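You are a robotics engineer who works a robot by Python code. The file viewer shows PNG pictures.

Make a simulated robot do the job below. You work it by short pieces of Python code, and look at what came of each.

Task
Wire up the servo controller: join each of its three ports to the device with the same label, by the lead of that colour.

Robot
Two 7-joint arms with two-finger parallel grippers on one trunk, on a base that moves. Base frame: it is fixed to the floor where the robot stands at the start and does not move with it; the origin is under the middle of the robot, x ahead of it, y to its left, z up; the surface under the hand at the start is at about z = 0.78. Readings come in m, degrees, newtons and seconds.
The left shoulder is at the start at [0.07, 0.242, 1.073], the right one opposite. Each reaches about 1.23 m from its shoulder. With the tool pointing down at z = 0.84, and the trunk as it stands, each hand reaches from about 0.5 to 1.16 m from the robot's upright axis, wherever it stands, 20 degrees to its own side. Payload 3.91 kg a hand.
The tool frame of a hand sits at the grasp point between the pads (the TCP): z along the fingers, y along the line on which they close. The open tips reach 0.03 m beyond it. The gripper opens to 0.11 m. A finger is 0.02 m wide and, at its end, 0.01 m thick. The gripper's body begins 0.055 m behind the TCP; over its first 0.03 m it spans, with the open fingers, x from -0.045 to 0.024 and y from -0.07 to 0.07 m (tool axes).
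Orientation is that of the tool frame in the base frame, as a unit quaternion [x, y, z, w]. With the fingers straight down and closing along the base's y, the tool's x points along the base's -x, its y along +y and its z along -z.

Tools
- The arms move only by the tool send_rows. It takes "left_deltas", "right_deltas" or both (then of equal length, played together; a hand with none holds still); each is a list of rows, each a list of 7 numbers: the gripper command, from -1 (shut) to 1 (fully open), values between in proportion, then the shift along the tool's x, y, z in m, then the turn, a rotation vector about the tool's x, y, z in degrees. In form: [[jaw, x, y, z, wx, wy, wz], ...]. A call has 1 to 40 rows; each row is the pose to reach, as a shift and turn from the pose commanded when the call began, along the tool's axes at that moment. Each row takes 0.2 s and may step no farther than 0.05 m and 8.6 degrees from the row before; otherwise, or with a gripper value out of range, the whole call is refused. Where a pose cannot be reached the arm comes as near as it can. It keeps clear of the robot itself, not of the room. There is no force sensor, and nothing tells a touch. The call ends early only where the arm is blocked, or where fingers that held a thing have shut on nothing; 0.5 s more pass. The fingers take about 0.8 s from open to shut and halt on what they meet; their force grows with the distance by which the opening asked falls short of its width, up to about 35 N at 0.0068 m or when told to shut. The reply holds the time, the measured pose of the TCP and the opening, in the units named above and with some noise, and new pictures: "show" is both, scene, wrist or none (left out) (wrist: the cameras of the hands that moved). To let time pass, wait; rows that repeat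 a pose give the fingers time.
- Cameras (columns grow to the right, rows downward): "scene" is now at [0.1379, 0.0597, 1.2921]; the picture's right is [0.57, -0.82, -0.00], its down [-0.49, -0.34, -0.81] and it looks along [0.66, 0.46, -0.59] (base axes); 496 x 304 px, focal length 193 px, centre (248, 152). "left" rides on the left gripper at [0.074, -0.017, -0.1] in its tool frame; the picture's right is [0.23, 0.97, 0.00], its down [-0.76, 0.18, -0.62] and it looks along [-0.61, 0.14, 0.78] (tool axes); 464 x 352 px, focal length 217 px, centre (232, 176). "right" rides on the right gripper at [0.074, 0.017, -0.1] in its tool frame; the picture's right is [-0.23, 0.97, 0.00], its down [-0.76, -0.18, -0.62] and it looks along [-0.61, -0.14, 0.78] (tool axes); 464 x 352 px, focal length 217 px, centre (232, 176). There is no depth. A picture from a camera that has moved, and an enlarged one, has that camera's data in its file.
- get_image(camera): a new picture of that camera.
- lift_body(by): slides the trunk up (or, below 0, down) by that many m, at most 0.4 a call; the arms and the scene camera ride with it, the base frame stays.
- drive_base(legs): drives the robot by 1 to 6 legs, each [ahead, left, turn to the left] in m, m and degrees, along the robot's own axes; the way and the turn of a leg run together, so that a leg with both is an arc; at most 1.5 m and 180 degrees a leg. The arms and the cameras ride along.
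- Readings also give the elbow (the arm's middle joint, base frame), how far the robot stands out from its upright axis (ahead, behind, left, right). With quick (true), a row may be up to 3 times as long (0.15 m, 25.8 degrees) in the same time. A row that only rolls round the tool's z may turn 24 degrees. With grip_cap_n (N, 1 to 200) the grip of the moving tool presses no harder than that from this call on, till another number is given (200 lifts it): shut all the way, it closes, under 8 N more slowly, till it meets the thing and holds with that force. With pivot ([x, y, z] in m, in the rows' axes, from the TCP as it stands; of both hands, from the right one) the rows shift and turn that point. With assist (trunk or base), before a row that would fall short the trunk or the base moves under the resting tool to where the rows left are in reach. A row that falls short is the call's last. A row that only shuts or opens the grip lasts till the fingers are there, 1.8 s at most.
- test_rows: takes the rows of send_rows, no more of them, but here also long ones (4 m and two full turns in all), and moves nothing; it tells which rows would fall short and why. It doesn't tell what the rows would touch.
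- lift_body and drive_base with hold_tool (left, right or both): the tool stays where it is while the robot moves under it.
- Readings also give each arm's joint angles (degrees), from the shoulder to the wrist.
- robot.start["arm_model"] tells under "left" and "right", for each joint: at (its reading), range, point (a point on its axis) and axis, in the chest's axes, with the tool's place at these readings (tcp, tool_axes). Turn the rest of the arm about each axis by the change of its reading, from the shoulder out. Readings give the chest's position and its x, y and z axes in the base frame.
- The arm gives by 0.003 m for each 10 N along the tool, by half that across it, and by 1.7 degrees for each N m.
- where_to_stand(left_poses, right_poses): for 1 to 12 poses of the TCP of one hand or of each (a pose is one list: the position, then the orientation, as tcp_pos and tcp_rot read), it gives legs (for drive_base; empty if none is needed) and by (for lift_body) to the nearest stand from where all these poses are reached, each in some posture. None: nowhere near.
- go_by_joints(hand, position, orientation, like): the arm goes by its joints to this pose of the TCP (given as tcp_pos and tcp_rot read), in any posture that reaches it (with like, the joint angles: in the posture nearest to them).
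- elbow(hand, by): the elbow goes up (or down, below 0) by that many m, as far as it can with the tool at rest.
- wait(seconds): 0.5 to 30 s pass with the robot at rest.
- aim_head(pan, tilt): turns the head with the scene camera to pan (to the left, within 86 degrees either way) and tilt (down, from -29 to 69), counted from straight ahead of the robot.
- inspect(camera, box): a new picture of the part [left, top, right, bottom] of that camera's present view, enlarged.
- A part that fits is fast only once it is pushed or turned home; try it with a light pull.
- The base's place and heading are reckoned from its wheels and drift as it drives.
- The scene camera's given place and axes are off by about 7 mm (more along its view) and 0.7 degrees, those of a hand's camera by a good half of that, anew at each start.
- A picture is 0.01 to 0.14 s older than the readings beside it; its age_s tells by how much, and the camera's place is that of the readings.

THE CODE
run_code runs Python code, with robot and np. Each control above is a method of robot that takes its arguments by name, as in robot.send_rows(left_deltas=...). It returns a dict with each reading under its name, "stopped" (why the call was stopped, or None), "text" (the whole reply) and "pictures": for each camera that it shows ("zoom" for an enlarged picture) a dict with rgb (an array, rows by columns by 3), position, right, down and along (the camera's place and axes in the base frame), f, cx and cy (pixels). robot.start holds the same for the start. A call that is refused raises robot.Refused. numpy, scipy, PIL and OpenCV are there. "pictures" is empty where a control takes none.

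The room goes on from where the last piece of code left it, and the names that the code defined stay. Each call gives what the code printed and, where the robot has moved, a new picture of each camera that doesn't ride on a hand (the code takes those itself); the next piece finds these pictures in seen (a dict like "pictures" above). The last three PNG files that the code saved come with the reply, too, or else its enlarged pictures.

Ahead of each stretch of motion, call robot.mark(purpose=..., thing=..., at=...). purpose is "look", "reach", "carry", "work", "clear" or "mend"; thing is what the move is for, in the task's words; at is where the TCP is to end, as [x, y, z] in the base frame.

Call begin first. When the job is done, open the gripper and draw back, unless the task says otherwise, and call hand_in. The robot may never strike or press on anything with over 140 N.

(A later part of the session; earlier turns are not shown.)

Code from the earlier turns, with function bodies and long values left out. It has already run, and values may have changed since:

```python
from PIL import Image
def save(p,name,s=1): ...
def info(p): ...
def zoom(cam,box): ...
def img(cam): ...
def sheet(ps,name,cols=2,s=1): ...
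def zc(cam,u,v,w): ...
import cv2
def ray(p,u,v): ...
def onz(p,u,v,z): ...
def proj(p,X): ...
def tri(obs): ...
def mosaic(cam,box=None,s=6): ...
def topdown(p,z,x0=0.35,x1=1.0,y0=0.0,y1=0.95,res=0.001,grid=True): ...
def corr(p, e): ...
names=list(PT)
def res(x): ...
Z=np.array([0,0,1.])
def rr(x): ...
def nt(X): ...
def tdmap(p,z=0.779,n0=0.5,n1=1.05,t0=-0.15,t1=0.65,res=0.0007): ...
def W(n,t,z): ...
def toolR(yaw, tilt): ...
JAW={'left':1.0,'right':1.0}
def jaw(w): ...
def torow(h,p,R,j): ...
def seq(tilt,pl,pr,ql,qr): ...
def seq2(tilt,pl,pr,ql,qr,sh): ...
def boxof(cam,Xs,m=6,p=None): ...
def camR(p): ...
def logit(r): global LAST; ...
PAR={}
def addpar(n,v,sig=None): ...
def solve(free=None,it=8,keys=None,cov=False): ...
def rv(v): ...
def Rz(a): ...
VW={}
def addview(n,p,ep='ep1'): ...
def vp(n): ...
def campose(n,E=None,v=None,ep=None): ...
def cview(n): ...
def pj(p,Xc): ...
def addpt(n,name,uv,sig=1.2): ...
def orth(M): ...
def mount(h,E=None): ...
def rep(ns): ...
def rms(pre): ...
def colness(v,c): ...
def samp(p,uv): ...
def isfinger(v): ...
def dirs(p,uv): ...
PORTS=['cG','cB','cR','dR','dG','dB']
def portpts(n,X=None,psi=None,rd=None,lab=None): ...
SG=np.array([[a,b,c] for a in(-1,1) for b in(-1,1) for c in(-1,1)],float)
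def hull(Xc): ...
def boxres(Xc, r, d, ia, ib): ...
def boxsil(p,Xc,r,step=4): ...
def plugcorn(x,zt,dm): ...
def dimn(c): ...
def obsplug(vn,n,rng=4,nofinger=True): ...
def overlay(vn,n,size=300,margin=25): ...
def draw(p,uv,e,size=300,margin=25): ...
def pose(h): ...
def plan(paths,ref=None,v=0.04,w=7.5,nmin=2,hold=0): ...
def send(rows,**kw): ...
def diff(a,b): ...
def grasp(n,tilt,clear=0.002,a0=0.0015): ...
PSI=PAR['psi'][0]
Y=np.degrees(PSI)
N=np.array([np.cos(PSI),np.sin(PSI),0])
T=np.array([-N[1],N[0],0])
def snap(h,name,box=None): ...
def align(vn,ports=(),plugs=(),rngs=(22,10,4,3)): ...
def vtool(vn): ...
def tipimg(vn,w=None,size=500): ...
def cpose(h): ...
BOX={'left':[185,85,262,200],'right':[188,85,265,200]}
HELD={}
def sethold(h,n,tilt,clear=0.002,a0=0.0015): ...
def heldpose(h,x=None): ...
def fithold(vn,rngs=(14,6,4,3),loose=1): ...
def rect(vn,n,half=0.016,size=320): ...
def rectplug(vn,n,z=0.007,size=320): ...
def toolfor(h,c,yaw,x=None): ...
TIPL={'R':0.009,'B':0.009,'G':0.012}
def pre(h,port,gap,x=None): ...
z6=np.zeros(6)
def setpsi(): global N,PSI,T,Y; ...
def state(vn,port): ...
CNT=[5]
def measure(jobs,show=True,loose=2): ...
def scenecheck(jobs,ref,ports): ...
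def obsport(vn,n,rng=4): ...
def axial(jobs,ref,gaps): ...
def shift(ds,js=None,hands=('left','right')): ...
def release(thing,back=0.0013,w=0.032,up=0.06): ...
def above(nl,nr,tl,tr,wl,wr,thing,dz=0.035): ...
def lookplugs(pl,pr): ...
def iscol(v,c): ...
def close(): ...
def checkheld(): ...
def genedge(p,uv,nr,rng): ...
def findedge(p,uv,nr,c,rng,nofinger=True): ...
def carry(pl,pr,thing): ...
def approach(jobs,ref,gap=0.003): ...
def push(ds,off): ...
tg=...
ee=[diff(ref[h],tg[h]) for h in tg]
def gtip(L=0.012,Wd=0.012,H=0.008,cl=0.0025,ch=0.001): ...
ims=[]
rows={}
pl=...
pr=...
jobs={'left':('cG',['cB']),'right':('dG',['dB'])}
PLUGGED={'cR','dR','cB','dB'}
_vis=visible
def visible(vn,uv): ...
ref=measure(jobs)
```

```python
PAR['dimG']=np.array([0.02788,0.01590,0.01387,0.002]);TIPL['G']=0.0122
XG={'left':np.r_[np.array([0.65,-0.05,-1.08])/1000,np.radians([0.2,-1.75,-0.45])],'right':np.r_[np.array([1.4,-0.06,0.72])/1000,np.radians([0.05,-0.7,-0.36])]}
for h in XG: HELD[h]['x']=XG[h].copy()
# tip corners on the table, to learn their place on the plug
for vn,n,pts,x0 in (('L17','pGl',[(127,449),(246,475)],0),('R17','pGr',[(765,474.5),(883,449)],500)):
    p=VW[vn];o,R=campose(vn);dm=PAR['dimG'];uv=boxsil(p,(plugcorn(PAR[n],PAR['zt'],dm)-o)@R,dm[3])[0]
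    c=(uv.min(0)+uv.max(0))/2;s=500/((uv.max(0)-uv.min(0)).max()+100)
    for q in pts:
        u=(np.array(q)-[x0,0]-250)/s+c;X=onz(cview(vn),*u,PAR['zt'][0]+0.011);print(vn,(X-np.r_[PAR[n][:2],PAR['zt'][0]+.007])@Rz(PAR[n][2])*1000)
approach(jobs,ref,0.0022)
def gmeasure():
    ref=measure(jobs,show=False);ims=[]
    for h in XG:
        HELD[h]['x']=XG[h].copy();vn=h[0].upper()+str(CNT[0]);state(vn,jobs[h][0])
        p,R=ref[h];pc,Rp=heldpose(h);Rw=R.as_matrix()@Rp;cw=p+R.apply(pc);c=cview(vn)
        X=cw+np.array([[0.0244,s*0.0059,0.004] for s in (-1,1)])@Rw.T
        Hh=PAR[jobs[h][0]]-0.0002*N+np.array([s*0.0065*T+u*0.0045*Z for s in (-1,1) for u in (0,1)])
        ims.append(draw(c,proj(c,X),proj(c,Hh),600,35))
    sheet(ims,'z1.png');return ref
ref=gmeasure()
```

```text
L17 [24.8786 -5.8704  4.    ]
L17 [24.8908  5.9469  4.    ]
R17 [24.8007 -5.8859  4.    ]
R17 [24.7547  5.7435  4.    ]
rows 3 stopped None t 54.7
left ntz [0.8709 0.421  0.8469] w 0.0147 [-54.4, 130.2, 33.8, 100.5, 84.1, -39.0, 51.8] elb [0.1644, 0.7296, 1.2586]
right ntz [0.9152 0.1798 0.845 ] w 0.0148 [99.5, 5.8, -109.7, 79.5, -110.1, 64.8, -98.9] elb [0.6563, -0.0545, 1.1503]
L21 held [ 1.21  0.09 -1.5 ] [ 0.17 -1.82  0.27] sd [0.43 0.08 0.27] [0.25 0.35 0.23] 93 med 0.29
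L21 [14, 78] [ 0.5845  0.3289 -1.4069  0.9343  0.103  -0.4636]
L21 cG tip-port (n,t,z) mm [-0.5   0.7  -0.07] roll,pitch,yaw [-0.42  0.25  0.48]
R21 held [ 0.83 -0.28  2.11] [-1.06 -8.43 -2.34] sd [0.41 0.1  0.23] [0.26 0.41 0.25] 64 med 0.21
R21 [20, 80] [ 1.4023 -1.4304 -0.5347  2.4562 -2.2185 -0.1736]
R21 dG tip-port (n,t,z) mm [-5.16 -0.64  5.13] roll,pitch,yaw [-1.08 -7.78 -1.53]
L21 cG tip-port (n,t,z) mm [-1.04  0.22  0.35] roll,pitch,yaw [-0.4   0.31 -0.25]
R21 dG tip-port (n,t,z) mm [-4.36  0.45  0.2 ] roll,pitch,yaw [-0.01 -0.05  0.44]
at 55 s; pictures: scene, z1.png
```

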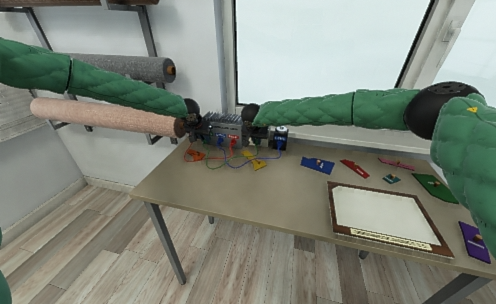

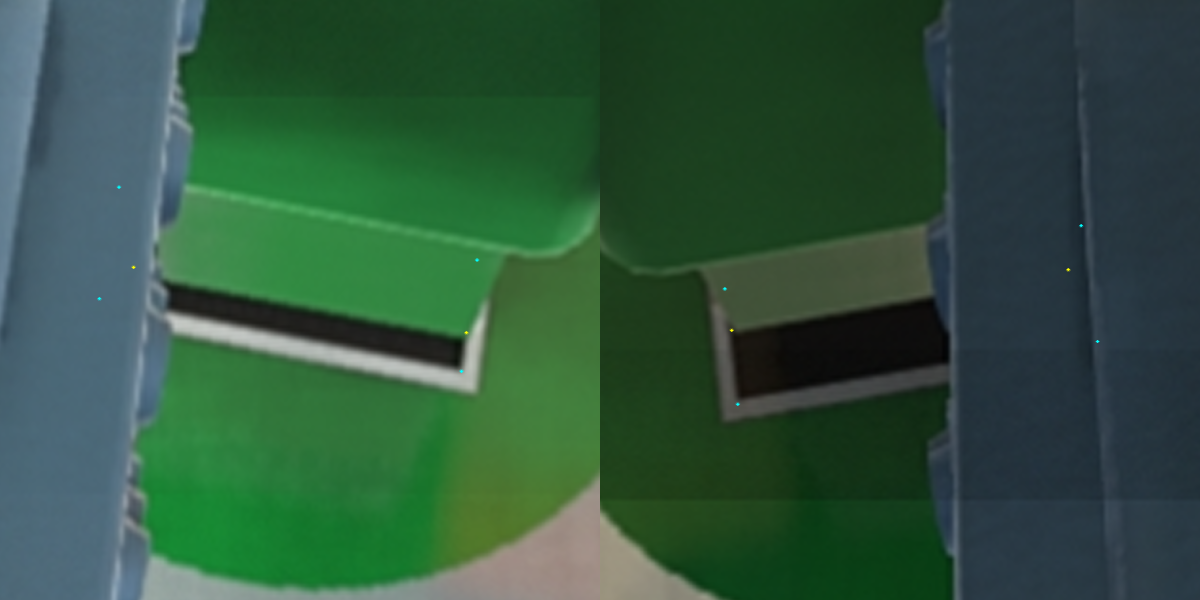

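```python
def measure2(jobs):
    CNT[0]+=1;ref={};ims=[]
    for h,(port,others) in jobs.items():
        vn=h[0].upper()+str(CNT[0]);Xs=np.concatenate([portpts(n)[0] for n in [port]+others])
        b=boxof(h,Xs,5,corr(img(h),PAR['E_'+h]));B_=BOX[h]
        snap(h,vn,[min(b[0],B_[0]+15),min(b[1],112),max(b[2],B_[2]-10),max(b[3],180)]);VW[vn]['held']=True
        align(vn,ports=[port]+others,rngs=(14,6,3));state(vn,port);ref[h]=vtool(vn)
        p,R=ref[h];pc,Rp=heldpose(h);Rw=R.as_matrix()@Rp;cw=p+R.apply(pc);c=cview(vn);o,Rc=campose(vn);dm=PAR['dimG']
        uv=boxsil(c,(cw+(SG*(dm[:3]/2-dm[3]))@Rw.T-o)@Rc,dm[3],10)[0]
        X=cw+np.array([[0.0248,s*0.0059,0.004] for s in (-1,1)])@Rw.T
        Hh=PAR[port]-0.0002*N+np.array([s*0.0065*T+0.0045*Z for s in (-1,1)])
        ims.append(draw(c,np.r_[uv,proj(c,X)],np.r_[proj(c,Hh),proj(c,portpts(port)[0][4:21])],650,50))
    sheet(ims,'z1.png');return ref
robot.mark(purpose='work',thing='push the green plugs into the PANEL ports',at=pre('left','cG',-0.012)[0].tolist())
rows={}
rows.update(shift([d*N-0.0003*Z-0.0001*T for d in (0.0005,0.0013,0.0026,0.0042)],hands=['left']))
rows.update(shift([d*N-0.0002*Z-0.0005*T for d in (0.0018,0.0038,0.0058,0.0075)],hands=['right']))
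send(rows);ref=measure2(jobs)
```

```text
rows 4 stopped None t 55.8
left ntz [0.8749 0.4196 0.8483] w 0.0147 [-54.8, 130.6, 34.0, 99.8, 84.8, -39.0, 51.2] elb [0.1665, 0.7268, 1.2586]
right ntz [0.9228 0.178  0.845 ] w 0.0148 [99.2, 5.6, -109.6, 78.3, -109.8, 64.5, -99.9] elb [0.6573, -0.0578, 1.1473]
L22 [13, 78] [-0.0698  0.7831 -0.2919 -0.6243 -0.2833  0.9296]
L22 cG tip-port (n,t,z) mm [ 2.41 -0.05  0.22] roll,pitch,yaw [-0.36  0.45 -0.16]
R22 [18, 80] [ 1.9138 -0.3215  0.188   2.2492 -2.6087 -1.7144]
R22 dG tip-port (n,t,z) mm [ 2.66 -0.16  0.11] roll,pitch,yaw [-0.   -0.1   0.47]
at 56 s; pictures: scene, z1.png
```

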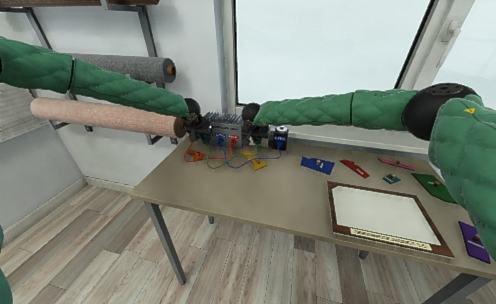

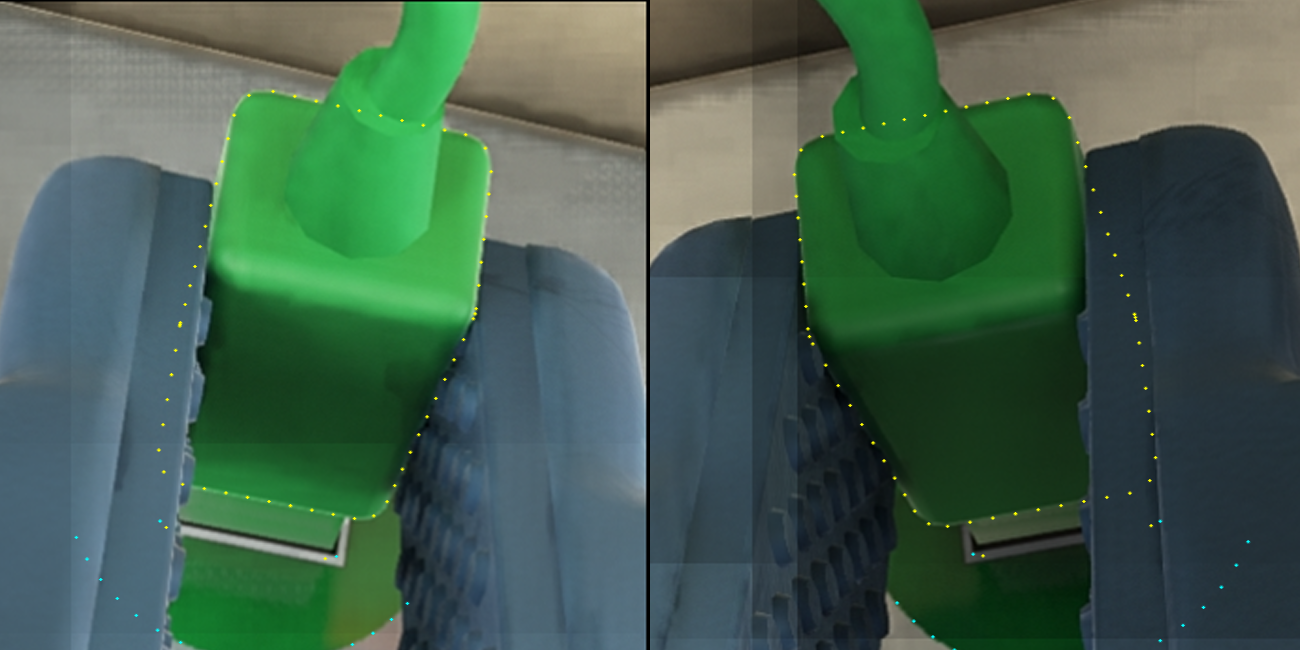

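```python
push([0.0015,0.004,0.007,0.0095,0.0115,0.013],{})
ref=measure2(jobs)
```

```text
rows 6 stopped None t 57.2
left ntz [0.8858 0.419  0.8482] w 0.0147 [-55.8, 131.8, 34.5, 97.8, 86.9, -39.4, 49.5] elb [0.1807, 0.727, 1.2591]
right ntz [0.9329 0.1787 0.8441] w 0.0148 [98.7, 5.1, -109.4, 76.1, -108.7, 64.3, -101.8] elb [0.6575, -0.0513, 1.1411]
L23 [13, 78] [ 0.801   0.7087 -0.1144  0.2909  1.6347  0.2539]
L23 cG tip-port (n,t,z) mm [12.28 -0.41  0.06] roll,pitch,yaw [-0.04  1.07 -0.04]
R23 [18, 80] [ 0.1375 -0.0575 -0.4084  0.459  -2.8538 -0.9684]
R23 dG tip-port (n,t,z) mm [12.23 -0.13  0.08] roll,pitch,yaw [-0.01  0.36  0.46]
at 57 s; pictures: scene, z1.png
```

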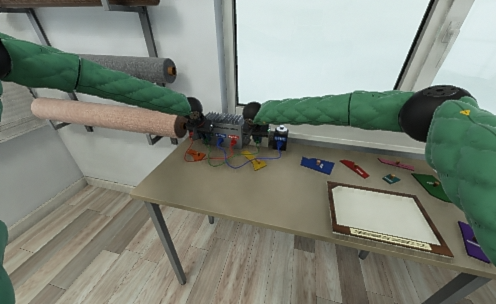

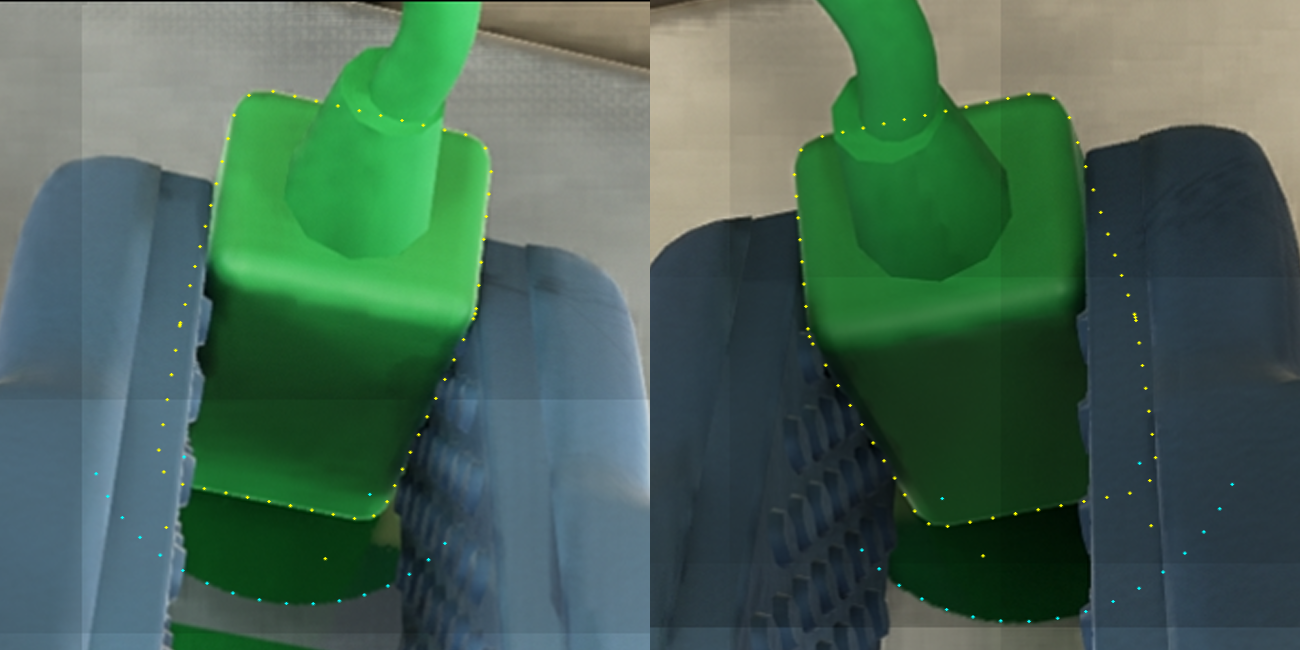

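```python
robot.mark(purpose='work',thing='light pull on the green plugs',at=pre('left','cG',-0.011)[0].tolist())
send(shift([-0.003*N,-0.0052*N]))
ref=measure2(jobs)
```

```text
rows 2 stopped None t 57.9
left ntz [0.8854 0.4189 0.8478] w 0.0147 [-55.4, 131.6, 34.1, 98.5, 85.2, -38.9, 51.1] elb [0.1757, 0.726, 1.26]
right ntz [0.9326 0.1786 0.8438] w 0.0148 [98.9, 5.2, -109.5, 76.7, -109.5, 64.1, -101.0] elb [0.6584, -0.0521, 1.1433]
L24 [13, 78] [ 0.1217  0.8696 -0.4814  0.0034  0.9957 -0.2363]
L24 cG tip-port (n,t,z) mm [12.32 -0.44  0.09] roll,pitch,yaw [ 0.01  0.33 -0.01]
R24 [19, 80] [ 0.1065 -0.0879 -0.1056  1.663  -2.0471 -0.261 ]
R24 dG tip-port (n,t,z) mm [12.24 -0.13  0.2 ] roll,pitch,yaw [ 0.08 -0.11  0.45]
at 58 s; pictures: scene, z1.png
```

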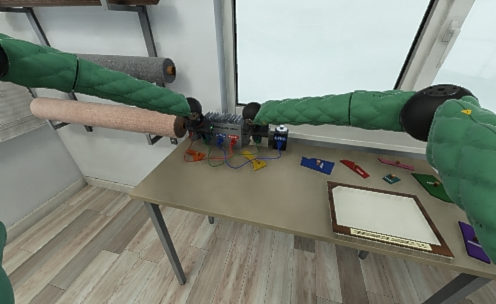

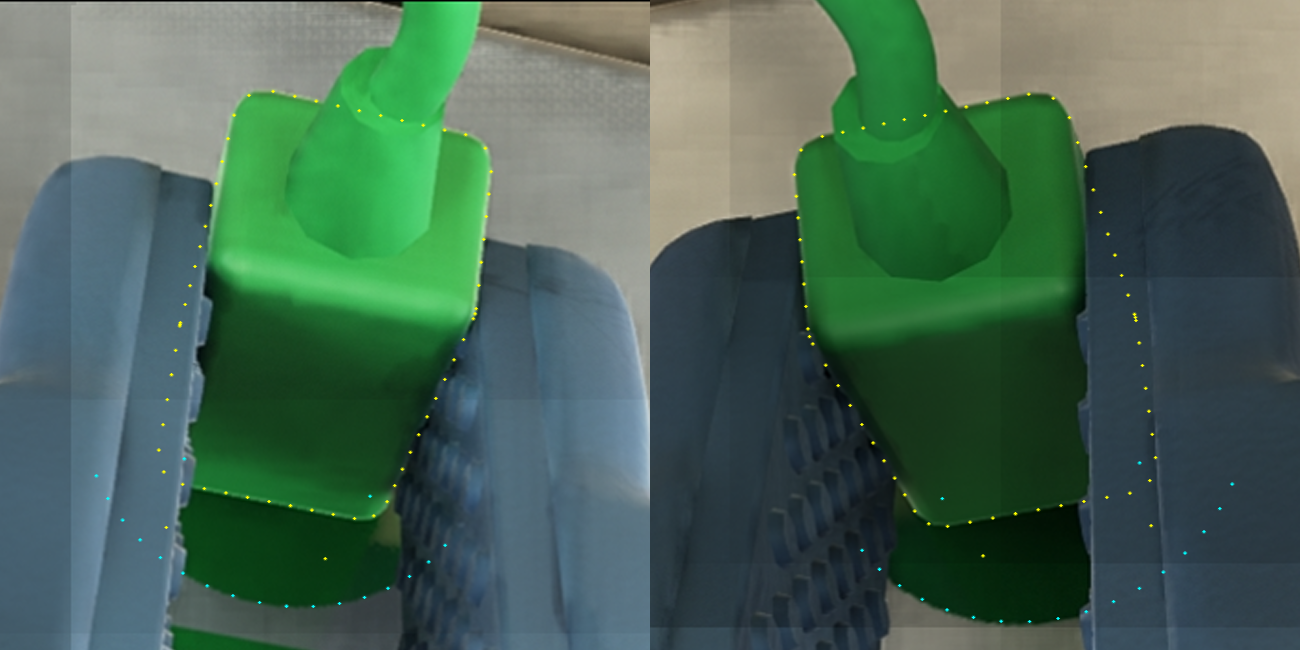

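```python
rows={}
for h in JAW:
    R=cpose(h)[1];b=R.inv().apply(0.0016*N);j=jaw(0.032);back=R.inv().apply(-N)
    rr_=[[j,*b,0,0,0]]*3
    for s,bk,w in ((0.007,0,.032),(0.024,0,.032),(0.05,0,.032),(0.08,0.004,.04),(0.11,0.012,.06),(0.14,0.024,.08),(0.165,0.038,.1),(0.182,0.05,.11),(0.19,0.055,.11)):
        rr_=rr_+[[jaw(w),*(b+np.array([0,0,-s])+bk*back),0,0,0]]
    rows[h+'_deltas']=np.array(rr_).tolist()
t=robot.test_rows(**rows)['text'];print(t);assert t.startswith('every')
p,R=cpose('left');robot.mark(purpose='clear',thing='green lead',at=(p+R.apply(rows['left_deltas'][-1][1:4])).tolist());send(rows)
snap('scene','SF',[175,105,345,185]);PLUGGED|={'cG','dG'};align('SF',ports=PORTS,rngs=(5,3))
c=cview('SF');o,Rc=campose('SF');dm=PAR['dimR'];ims=[]
for n in PORTS:
    uv=boxsil(c,(PAR[n]-0.0138*N+(SG*(dm[:3]/2-dm[3]))@Rz(PSI).T-o)@Rc,dm[3],3)[0];ims.append(draw(c,uv,[],330,18))
sheet(ims,'z2.png',3)
im=c['rgb'].copy()
for n in names:
    if n[0] in 'ybo': cv2.circle(im,tuple(np.round(proj(c,PAR[n])).astype(int).tolist()),2,(255,0,255),-1)
Image.fromarray(im).resize((1428,672),Image.LANCZOS).save('z1.png')
sheet([zoom('left',[60,0,330,150]),zoom('right',[130,0,400,150])],'z3.png',s=1.5)
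```

```text
every row is in reach
rows 12 stopped None t 60.8
left ntz [0.7427 0.422  1.0152] w 0.1096 [-31.4, 118.5, 31.8, 117.0, 88.7, -56.0, 49.4] elb [0.0036, 0.7481, 1.2925]
right ntz [0.7811 0.1737 1.0048] w 0.1099 [111.6, 11.2, -103.7, 98.6, -103.0, 75.2, -90.3] elb [0.6444, -0.1129, 1.2616]
SF [52, 55, 55, 48, 61, 60] [ 0.287   0.0714 -0.1978  0.2052 -0.2804 -0.3076]
at 61 s; pictures: scene, z2.png, z1.png, z3.png
```

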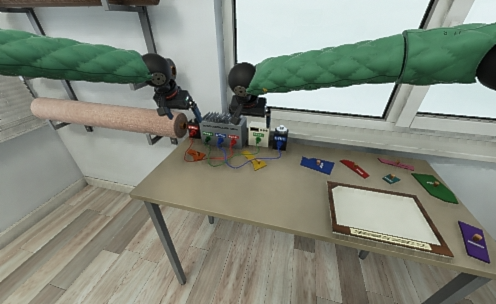

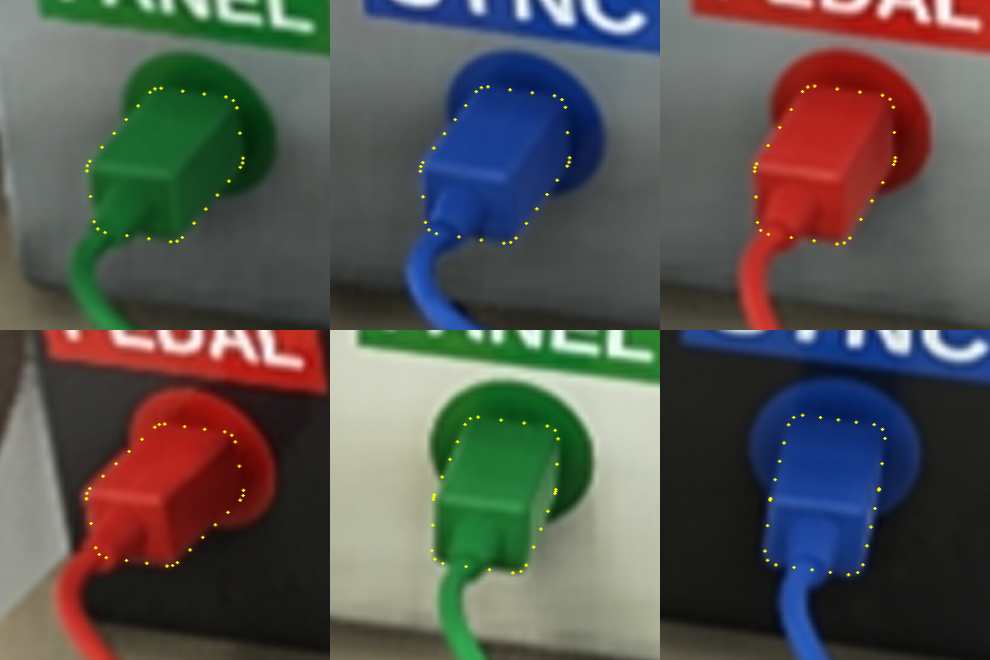

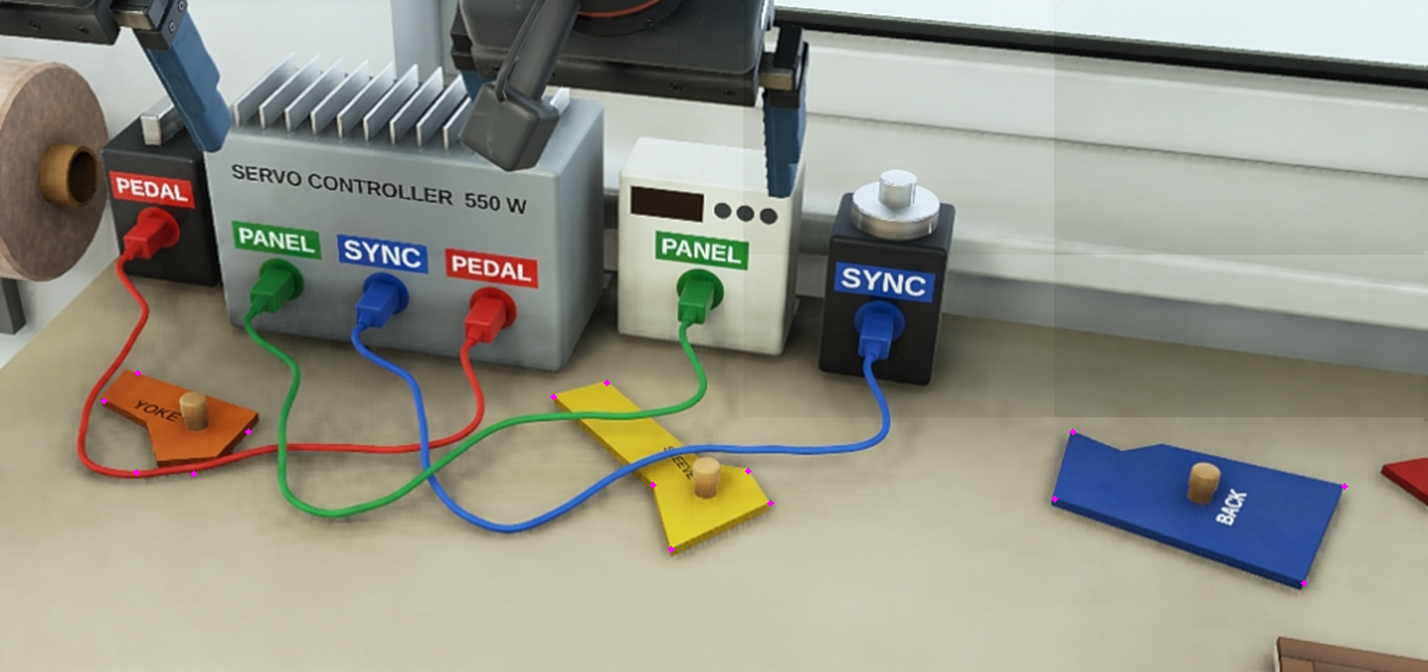

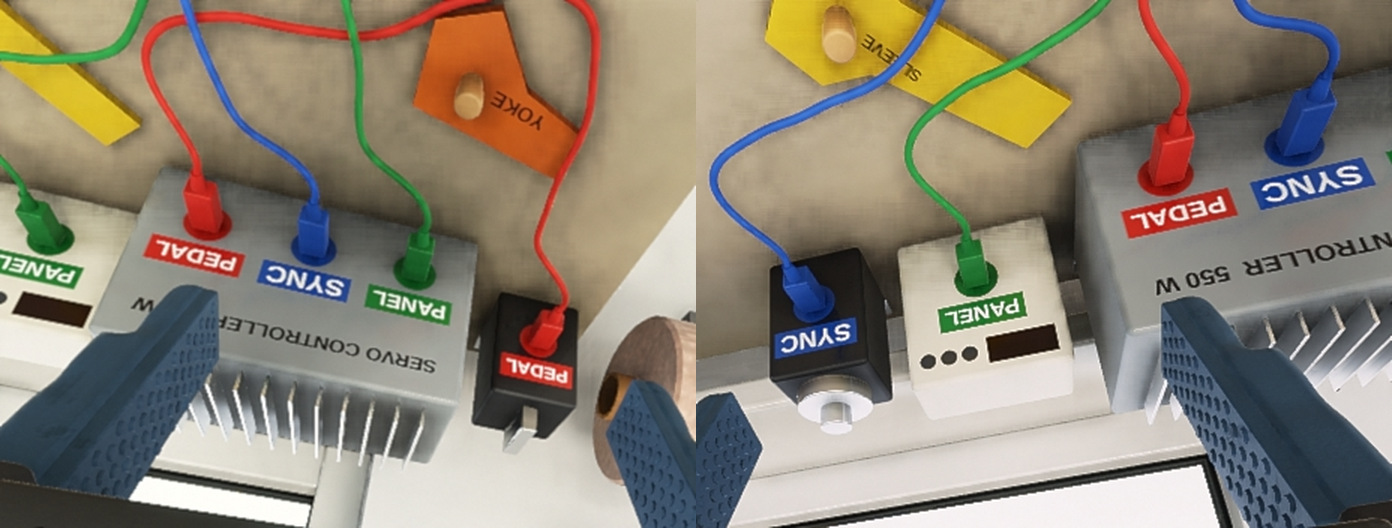

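```python
new=np.array([onz(c,u/1.4,v/1.4,PAR['zp'][0])[:2] for u,v in [(100,398),(125,370),(259,415),(222,458),(160,463)]])
old=np.array([PAR['o%d'%i][:2] for i in range(1,6)]);a=old-old.mean(0);b=new-new.mean(0)
ang=np.arctan2((a[:,0]*b[:,1]-a[:,1]*b[:,0]).sum(),(a*b).sum())
print('shift mm',np.linalg.norm(new.mean(0)-old.mean(0))*1000,'turn',np.degrees(ang),'fit mm',np.linalg.norm(a@Rz(ang)[:2,:2].T-b,axis=1)*1000)
```

```text
shift mm 9.220577549237383 turn 10.613928657313258 fit mm [2.6327 1.0748 1.5409 2.0636 0.7129]
at 61 s; pictures: none, as the robot has not moved
```

Request:
hand_in()

```text
Handed in.
```

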